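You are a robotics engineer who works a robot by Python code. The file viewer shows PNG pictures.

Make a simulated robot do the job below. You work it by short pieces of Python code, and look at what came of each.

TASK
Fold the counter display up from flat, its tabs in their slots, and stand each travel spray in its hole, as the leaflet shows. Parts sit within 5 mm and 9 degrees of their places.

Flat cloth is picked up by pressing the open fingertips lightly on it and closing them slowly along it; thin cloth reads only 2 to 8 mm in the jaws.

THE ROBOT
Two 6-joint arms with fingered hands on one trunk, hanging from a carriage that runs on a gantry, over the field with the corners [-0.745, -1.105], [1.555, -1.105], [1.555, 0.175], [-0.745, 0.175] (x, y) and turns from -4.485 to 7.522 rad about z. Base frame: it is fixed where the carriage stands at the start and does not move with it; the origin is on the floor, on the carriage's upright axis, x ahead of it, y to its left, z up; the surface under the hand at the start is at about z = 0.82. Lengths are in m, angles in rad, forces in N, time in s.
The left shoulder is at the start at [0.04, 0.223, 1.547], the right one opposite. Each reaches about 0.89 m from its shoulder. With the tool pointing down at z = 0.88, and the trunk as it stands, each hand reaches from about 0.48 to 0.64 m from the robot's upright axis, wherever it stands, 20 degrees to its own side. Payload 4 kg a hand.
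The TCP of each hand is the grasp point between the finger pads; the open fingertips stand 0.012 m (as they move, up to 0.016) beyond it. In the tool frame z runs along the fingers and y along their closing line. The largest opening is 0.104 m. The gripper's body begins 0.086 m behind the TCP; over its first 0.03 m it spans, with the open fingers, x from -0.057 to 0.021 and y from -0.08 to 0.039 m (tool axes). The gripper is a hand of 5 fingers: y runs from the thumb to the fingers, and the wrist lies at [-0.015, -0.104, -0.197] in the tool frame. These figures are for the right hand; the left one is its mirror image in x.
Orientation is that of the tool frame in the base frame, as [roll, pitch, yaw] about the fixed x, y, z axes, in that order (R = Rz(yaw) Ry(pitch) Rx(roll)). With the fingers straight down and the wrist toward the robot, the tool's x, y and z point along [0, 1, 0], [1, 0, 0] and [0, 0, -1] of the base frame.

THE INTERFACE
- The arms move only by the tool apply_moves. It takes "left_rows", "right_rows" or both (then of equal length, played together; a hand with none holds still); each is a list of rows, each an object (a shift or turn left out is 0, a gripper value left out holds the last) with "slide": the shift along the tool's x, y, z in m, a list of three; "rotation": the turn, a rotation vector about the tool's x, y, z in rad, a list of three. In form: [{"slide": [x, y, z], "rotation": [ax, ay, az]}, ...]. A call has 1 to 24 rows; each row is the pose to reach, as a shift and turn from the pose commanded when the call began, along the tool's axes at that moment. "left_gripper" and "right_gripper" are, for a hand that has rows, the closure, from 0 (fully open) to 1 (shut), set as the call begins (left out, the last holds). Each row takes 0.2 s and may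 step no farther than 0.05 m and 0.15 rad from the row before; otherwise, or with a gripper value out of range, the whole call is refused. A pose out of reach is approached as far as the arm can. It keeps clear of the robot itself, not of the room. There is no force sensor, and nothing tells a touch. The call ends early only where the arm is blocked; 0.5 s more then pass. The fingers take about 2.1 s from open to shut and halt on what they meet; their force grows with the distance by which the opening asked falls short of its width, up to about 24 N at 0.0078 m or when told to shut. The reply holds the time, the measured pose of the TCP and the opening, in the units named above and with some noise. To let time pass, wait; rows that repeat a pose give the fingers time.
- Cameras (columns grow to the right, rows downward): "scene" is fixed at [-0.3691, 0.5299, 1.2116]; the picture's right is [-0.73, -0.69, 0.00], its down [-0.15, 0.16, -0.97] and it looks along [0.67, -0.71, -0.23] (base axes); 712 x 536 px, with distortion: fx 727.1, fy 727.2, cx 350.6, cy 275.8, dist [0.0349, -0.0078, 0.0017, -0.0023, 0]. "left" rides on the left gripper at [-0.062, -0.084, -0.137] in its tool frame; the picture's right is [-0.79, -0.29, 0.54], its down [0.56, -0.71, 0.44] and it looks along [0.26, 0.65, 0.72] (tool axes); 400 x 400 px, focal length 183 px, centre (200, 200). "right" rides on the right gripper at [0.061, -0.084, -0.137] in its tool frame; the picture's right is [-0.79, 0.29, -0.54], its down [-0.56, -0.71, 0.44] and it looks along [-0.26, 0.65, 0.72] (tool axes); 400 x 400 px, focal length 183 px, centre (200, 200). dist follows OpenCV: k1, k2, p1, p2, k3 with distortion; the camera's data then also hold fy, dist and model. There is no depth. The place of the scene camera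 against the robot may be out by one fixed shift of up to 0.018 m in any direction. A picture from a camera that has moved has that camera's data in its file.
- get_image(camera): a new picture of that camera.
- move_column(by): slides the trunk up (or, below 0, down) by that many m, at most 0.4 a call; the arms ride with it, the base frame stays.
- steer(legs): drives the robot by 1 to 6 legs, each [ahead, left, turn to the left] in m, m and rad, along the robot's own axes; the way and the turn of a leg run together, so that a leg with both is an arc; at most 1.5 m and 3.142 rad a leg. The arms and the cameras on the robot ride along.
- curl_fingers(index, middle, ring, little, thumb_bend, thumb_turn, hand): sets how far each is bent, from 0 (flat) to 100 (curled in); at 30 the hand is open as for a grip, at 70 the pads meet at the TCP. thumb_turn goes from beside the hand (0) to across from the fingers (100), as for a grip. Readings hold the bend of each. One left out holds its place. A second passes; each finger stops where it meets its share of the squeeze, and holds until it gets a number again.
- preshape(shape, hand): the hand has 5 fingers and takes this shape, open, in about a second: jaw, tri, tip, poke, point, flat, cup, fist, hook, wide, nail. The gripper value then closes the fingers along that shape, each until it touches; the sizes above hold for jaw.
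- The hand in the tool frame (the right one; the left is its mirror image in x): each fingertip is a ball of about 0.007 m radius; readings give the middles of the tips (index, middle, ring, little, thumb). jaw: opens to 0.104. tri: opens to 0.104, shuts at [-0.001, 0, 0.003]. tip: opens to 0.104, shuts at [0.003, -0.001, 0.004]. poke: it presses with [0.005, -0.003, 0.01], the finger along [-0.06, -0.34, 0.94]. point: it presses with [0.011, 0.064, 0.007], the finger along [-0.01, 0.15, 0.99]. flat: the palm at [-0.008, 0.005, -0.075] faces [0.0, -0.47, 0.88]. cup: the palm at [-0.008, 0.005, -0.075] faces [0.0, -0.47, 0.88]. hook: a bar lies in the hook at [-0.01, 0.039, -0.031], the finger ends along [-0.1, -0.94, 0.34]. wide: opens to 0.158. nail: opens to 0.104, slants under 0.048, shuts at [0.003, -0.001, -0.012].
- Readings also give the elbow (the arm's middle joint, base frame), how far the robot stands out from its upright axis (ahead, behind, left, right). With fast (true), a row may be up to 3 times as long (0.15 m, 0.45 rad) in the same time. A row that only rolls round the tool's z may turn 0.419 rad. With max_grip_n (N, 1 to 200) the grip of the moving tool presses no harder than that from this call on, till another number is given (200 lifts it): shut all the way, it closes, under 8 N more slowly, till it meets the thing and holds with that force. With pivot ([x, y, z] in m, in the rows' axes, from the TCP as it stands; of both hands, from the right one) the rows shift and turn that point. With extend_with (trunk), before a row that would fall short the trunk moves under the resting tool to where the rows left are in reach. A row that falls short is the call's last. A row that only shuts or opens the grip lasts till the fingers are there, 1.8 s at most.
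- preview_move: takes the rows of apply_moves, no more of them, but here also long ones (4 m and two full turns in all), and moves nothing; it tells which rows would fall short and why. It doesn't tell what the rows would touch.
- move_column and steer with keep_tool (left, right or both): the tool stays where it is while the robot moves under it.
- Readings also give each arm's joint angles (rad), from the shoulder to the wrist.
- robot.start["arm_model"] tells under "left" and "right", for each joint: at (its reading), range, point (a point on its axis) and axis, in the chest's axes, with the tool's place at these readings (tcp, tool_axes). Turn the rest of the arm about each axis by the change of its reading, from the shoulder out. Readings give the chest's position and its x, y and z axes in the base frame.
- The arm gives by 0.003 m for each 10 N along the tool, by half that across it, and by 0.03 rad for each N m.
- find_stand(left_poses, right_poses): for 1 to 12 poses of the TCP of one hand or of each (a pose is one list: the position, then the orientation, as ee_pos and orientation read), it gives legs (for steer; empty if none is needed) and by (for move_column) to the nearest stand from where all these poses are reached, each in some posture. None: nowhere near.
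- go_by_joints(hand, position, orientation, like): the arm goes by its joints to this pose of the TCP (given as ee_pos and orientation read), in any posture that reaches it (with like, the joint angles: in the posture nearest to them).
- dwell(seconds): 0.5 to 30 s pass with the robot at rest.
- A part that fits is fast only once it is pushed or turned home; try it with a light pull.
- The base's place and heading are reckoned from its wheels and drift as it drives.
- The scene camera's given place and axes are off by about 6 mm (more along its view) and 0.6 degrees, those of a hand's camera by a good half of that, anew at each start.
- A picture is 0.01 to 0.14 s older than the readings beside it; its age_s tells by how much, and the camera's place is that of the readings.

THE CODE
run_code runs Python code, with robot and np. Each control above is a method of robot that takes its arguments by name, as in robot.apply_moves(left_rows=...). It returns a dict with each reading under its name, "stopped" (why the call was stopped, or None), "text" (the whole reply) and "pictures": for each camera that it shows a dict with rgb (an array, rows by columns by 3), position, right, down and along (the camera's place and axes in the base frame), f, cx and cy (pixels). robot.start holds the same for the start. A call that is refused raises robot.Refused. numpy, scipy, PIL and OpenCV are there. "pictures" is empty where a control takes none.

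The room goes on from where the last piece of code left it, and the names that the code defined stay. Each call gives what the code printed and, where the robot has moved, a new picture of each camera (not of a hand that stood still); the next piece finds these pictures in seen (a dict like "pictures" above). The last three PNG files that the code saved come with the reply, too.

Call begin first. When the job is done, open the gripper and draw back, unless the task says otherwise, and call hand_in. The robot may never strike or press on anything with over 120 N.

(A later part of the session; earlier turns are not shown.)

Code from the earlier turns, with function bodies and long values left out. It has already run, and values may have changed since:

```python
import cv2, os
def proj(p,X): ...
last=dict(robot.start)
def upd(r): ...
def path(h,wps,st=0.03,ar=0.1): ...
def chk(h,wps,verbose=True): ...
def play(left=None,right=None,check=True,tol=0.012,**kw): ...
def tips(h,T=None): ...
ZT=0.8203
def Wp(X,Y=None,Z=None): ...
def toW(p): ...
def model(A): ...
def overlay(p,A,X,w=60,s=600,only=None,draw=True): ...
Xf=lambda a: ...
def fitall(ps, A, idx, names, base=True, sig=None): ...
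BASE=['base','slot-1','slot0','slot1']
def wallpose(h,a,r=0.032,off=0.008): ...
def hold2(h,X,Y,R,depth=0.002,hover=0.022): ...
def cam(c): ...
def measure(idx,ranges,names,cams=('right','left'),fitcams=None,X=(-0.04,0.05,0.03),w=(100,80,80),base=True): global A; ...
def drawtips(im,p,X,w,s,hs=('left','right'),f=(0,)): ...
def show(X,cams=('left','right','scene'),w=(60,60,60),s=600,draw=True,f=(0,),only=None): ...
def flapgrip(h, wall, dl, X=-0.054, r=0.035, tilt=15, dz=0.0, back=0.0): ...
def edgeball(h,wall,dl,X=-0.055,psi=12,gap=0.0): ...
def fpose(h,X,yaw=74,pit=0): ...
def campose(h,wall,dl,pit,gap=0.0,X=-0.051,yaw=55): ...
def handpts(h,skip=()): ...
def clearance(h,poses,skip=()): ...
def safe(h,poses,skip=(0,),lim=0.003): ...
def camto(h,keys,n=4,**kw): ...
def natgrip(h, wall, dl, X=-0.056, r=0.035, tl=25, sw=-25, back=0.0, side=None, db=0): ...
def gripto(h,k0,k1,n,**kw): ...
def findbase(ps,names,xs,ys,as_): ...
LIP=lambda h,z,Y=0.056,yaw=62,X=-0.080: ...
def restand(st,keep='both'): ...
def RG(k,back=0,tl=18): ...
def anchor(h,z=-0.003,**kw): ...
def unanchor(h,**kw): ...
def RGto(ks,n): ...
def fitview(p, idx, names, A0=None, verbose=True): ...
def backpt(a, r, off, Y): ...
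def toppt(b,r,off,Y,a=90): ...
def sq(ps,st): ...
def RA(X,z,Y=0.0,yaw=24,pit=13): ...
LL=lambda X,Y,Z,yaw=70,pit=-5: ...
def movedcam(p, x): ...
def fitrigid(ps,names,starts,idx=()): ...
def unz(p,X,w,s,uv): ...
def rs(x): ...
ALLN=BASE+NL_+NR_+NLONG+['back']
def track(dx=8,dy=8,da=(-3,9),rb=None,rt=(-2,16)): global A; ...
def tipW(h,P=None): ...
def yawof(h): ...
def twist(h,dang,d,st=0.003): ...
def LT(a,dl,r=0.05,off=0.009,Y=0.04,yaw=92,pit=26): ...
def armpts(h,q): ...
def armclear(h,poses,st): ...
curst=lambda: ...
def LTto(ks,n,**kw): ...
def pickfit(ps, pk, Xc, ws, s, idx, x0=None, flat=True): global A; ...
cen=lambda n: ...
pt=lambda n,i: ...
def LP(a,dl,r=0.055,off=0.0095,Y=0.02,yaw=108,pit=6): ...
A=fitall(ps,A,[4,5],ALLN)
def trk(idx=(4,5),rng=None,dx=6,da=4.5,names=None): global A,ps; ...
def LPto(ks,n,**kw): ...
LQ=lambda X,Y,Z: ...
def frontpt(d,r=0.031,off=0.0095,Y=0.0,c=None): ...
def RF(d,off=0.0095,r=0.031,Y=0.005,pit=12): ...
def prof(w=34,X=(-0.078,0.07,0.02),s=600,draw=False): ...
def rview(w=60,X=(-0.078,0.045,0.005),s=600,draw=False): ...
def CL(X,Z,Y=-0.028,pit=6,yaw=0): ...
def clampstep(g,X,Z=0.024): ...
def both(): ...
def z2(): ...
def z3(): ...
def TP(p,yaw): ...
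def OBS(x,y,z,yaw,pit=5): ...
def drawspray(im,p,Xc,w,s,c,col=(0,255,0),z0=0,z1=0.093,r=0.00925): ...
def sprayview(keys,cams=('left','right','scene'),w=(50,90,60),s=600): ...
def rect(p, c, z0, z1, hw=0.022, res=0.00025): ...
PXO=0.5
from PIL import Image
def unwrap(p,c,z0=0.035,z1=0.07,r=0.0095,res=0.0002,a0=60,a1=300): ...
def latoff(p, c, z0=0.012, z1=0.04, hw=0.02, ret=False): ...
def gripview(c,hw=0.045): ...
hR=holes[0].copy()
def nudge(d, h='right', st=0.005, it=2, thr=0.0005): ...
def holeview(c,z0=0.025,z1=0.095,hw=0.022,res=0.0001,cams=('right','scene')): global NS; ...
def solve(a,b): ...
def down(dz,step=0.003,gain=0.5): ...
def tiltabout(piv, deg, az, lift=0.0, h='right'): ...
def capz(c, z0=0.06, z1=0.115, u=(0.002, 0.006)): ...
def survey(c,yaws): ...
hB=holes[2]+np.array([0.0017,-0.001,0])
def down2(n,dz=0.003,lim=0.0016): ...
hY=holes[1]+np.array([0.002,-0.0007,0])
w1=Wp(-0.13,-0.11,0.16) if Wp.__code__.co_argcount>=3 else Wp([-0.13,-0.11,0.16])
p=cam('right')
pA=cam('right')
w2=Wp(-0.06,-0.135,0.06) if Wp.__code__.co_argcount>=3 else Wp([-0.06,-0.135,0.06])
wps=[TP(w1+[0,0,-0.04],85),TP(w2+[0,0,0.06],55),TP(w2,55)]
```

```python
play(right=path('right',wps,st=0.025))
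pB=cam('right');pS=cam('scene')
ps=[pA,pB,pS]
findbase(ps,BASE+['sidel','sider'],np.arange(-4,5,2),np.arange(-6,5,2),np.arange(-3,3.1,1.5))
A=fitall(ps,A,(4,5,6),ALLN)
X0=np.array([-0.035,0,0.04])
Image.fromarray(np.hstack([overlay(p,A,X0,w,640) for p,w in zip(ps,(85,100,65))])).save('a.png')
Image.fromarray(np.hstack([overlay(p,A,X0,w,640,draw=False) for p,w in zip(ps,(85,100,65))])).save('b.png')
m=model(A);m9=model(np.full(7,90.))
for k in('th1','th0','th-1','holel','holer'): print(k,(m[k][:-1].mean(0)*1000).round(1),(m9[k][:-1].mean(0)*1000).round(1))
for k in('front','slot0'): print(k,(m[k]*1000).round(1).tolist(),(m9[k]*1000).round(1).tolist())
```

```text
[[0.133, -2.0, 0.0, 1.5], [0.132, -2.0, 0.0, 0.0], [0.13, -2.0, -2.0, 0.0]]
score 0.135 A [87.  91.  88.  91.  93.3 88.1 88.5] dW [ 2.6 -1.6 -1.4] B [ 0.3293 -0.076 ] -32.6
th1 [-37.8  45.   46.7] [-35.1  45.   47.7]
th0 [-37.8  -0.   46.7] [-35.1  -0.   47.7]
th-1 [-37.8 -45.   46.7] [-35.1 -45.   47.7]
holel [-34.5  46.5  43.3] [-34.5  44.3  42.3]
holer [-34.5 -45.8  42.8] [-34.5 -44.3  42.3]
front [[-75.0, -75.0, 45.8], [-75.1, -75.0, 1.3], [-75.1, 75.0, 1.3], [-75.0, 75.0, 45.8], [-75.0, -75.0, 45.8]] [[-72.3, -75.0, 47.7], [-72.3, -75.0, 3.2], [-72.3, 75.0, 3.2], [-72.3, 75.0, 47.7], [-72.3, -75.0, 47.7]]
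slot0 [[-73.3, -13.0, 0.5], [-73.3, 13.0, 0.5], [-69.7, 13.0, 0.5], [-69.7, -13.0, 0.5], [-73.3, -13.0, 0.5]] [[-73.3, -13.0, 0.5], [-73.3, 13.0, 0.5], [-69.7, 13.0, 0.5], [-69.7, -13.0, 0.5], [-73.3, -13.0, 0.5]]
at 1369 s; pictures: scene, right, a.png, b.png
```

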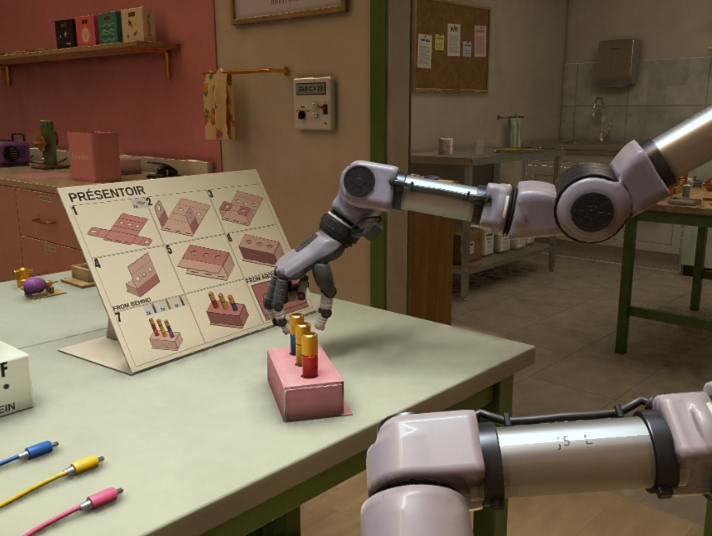

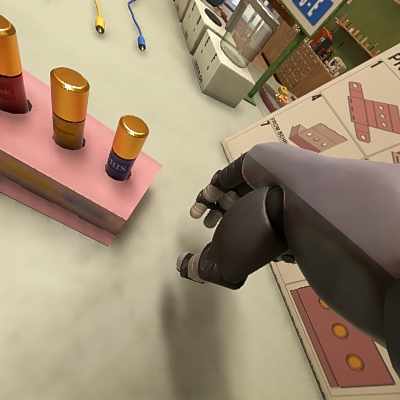

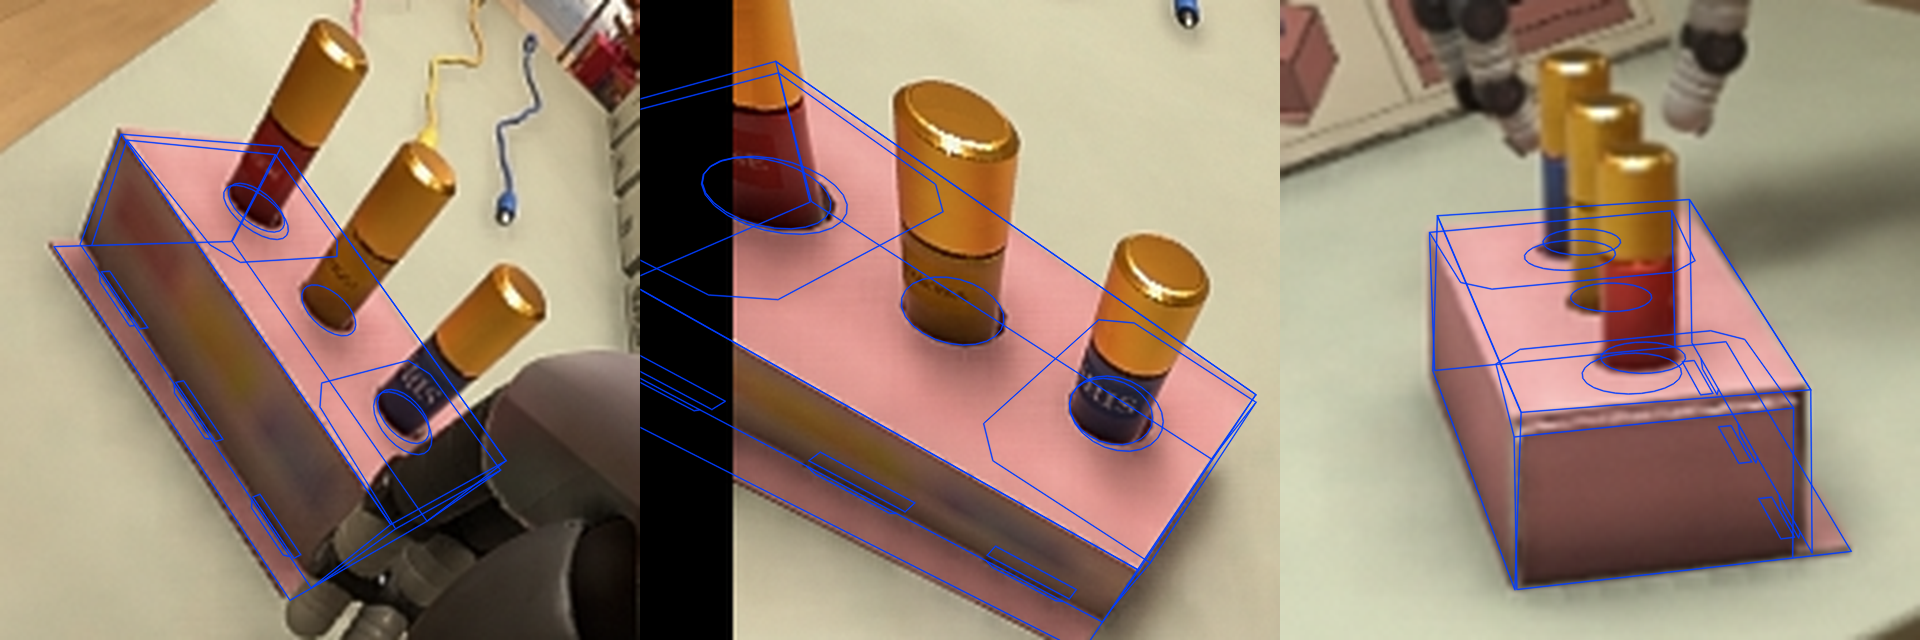

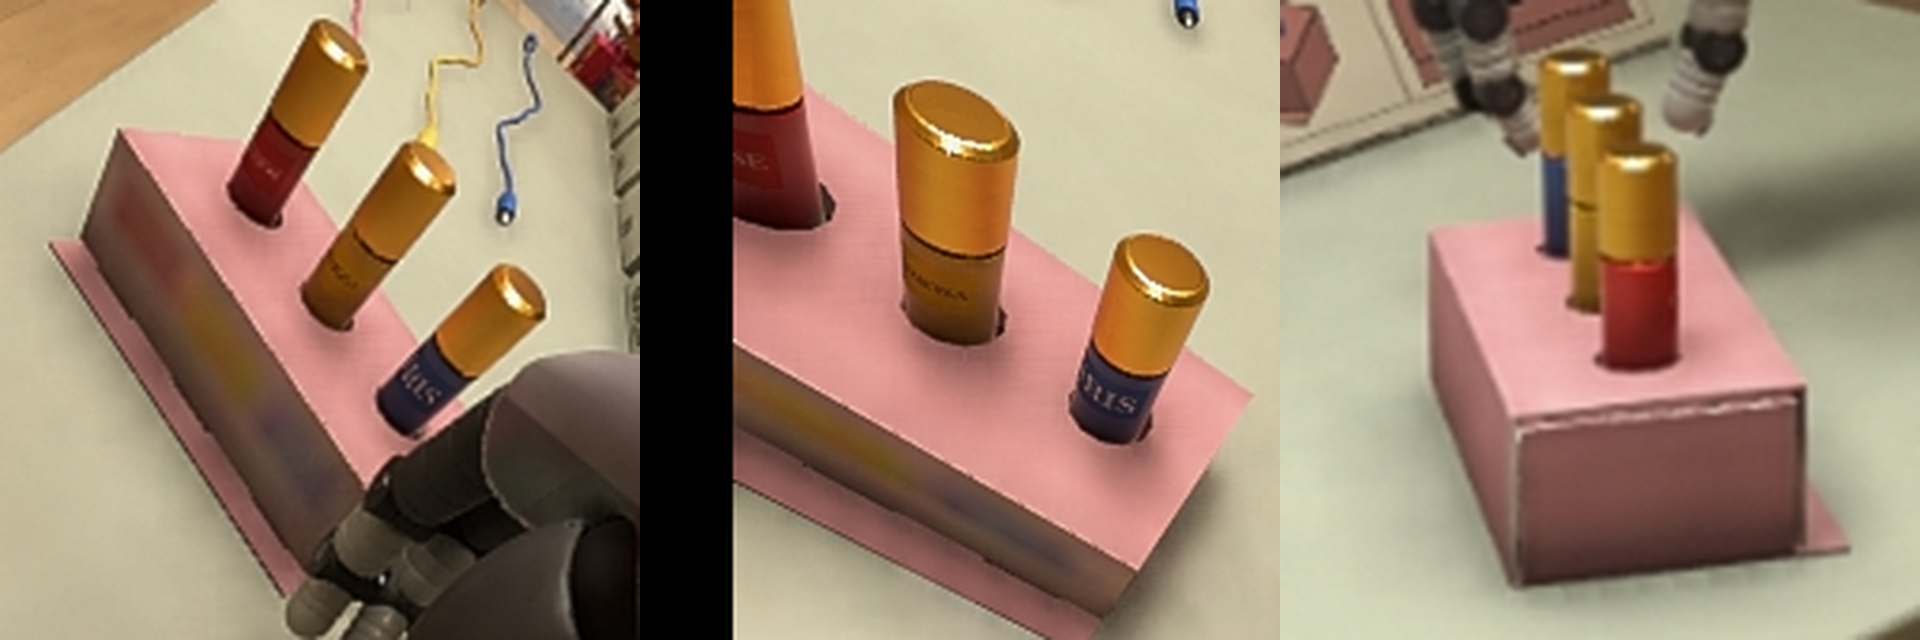

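```python
def planeview(p,o,u,v,us,vs):
    X=np.array(o)+np.array(us)[None,:,None]*np.array(u)+np.array(vs)[:,None,None]*np.array(v)
    uv=proj(p,Wp(X.reshape(-1,3))).reshape(len(vs),len(us),2).astype(np.float32)
    return cv2.remap(p['rgb'],uv[...,0]-PXO,uv[...,1]-PXO,cv2.INTER_CUBIC)
S=np.mean([cam('scene')['rgb'].astype(float) for _ in range(6)],0);pS2=dict(pS);pS2['rgb']=S.astype(np.uint8)
im=planeview(pS2,[0,0.075,0],[-1,0,0],[0,0,1],np.arange(-0.015,0.1,0.0001),np.arange(0.062,-0.008,-0.0001)).copy()
for x in(150,150+715): cv2.line(im,(x,0),(x,700),(0,255,255),1)
Image.fromarray(im).save('a.png')
ims=[planeview(p,[0,0,0.0016],[0,-1,0],[1,0,0],np.arange(-0.085,0.085,0.000125),np.arange(-0.055,-0.092,-0.000125)) for p in(pA,pB)]
Image.fromarray(np.clip(np.vstack(ims).astype(float)*1.5,0,255).astype(np.uint8)).save('b.png')
```

```text
at 1369 s; pictures: a.png, b.png
```

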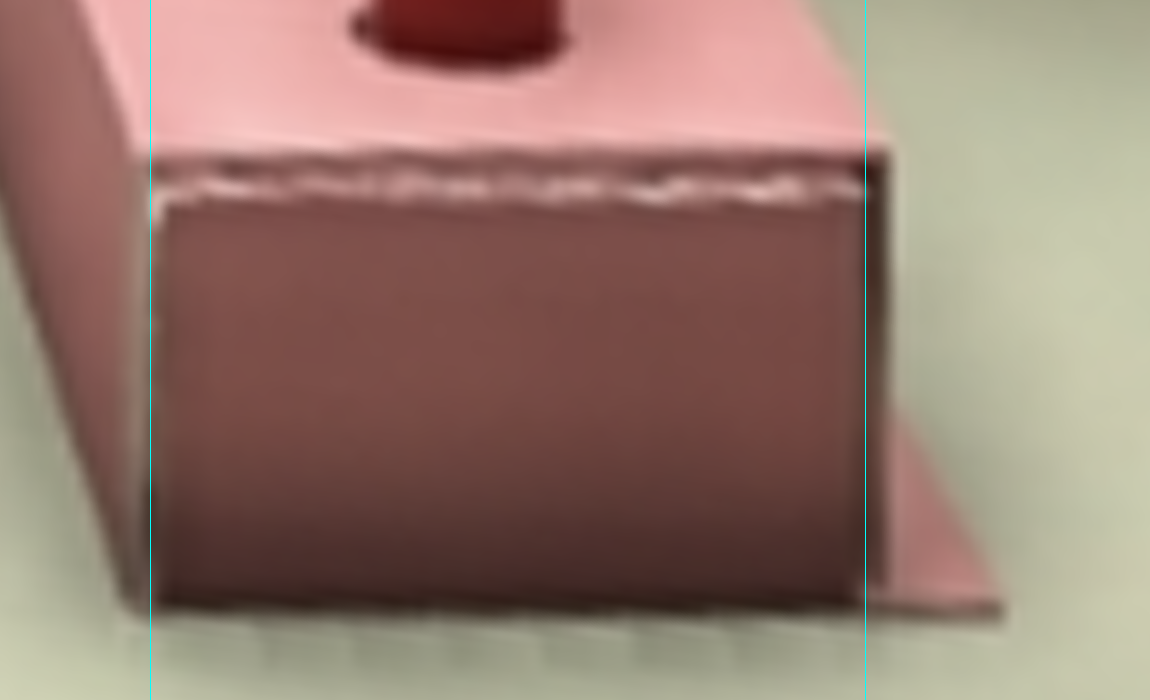

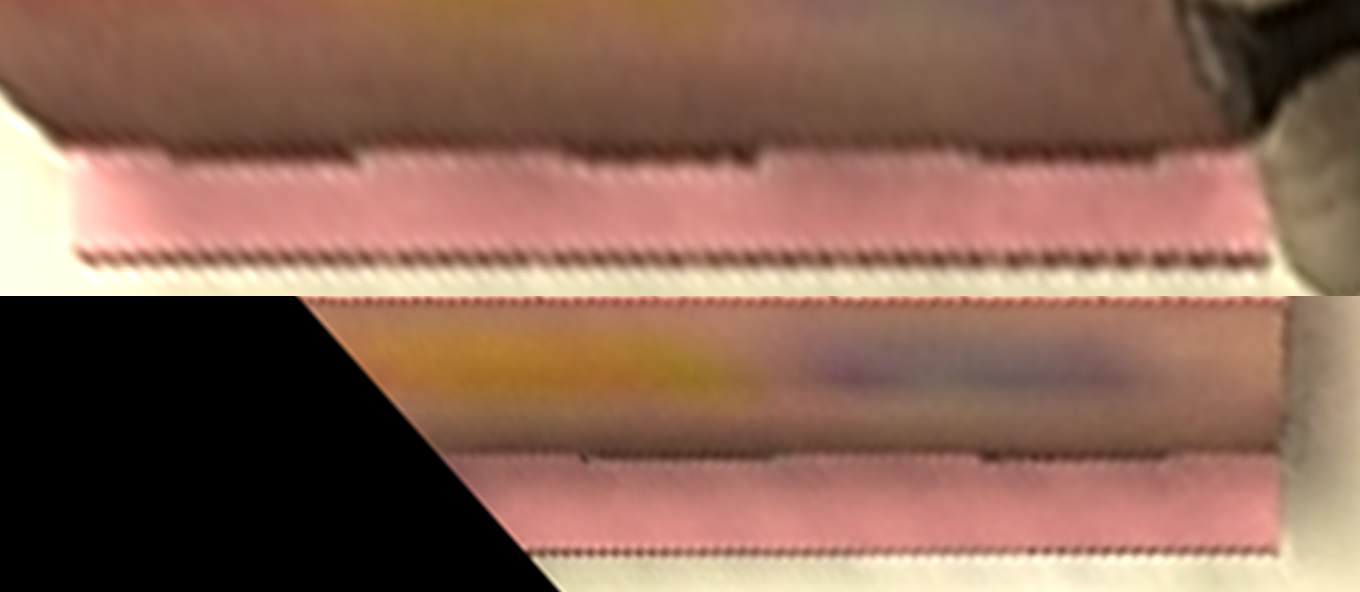

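```python
wps=[TP(w2+[0,0,0.14],55),TP([0.27,-0.36,ZT+0.24],45)]
chk('right',wps);print(clearance('right',path('right',wps)))
play(right=path('right',wps,st=0.025))
upd(robot.preshape(shape='jaw',hand='right'));upd(robot.preshape(shape='jaw',hand='left'))
print(tips('left').round(3),tips('right').round(3),last['left_grip_width'],last['right_grip_width'])
upd(robot.dwell(seconds=8))
p=cam('scene')
Image.fromarray(np.hstack([cv2.resize(q['rgb'][295:435,240:380],(700,700),interpolation=cv2.INTER_CUBIC) for q in(pS,p)])).save('a.png')
```

```text
right ok min margin 0.24 [ 0.36  0.76  0.    2.16  0.78 -1.7   0.34]
(0.0613, 'tip0', 0)
[[ 0.025  0.096  0.718]
 [ 0.024  0.119  0.716]
 [ 0.033  0.137  0.719]
 [ 0.04   0.16   0.734]
 [-0.078  0.156  0.719]] [[ 0.301 -0.315  1.059]
 [ 0.317 -0.328  1.059]
 [ 0.333 -0.342  1.063]
 [ 0.347 -0.362  1.081]
 [ 0.228 -0.404  1.061]] 0.0972 0.0982
at 1385 s; pictures: scene, right, left, a.png
```

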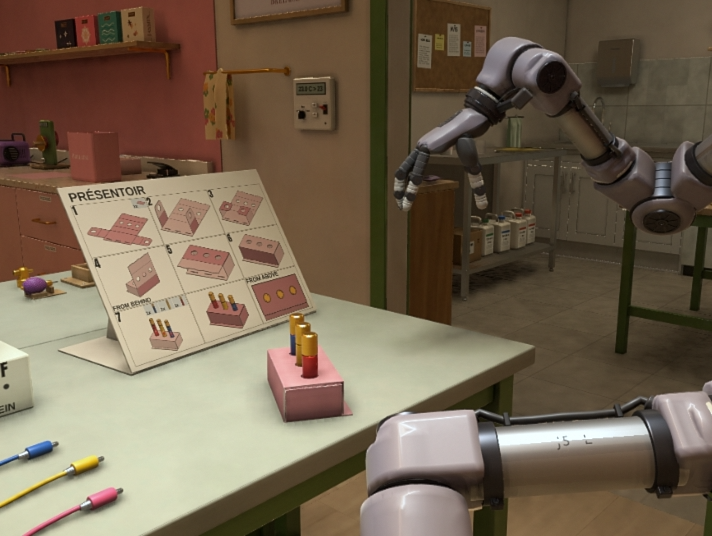

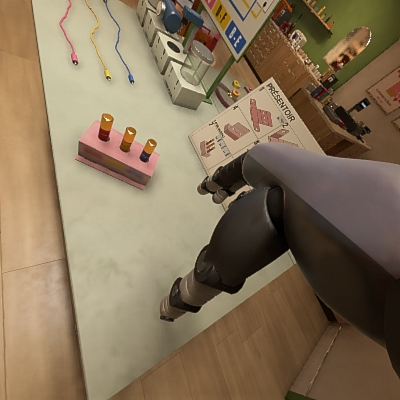

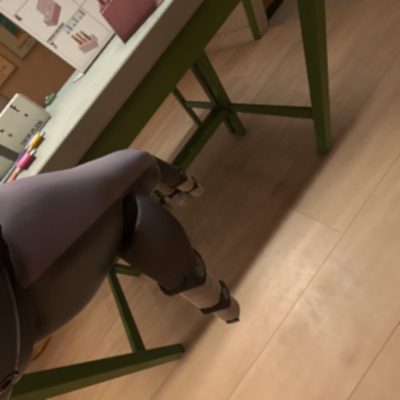

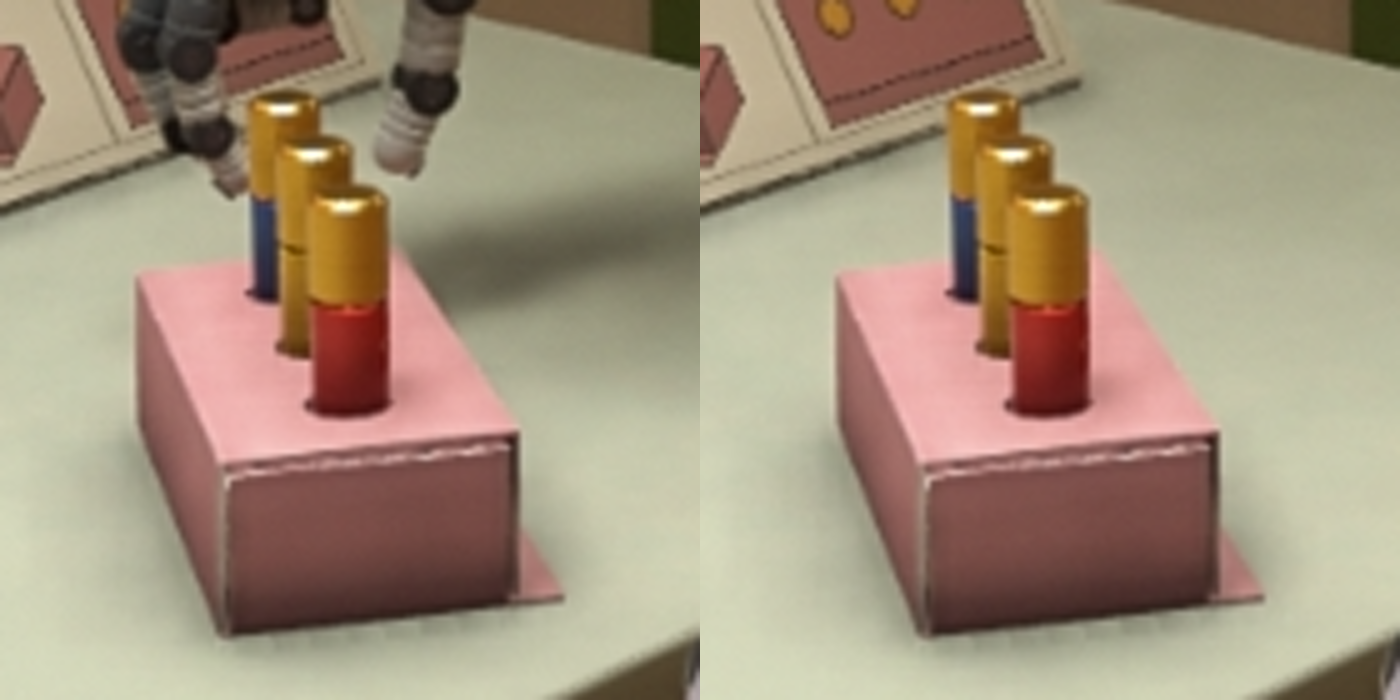

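Request:
hand_in()

```text
Handed in.
```

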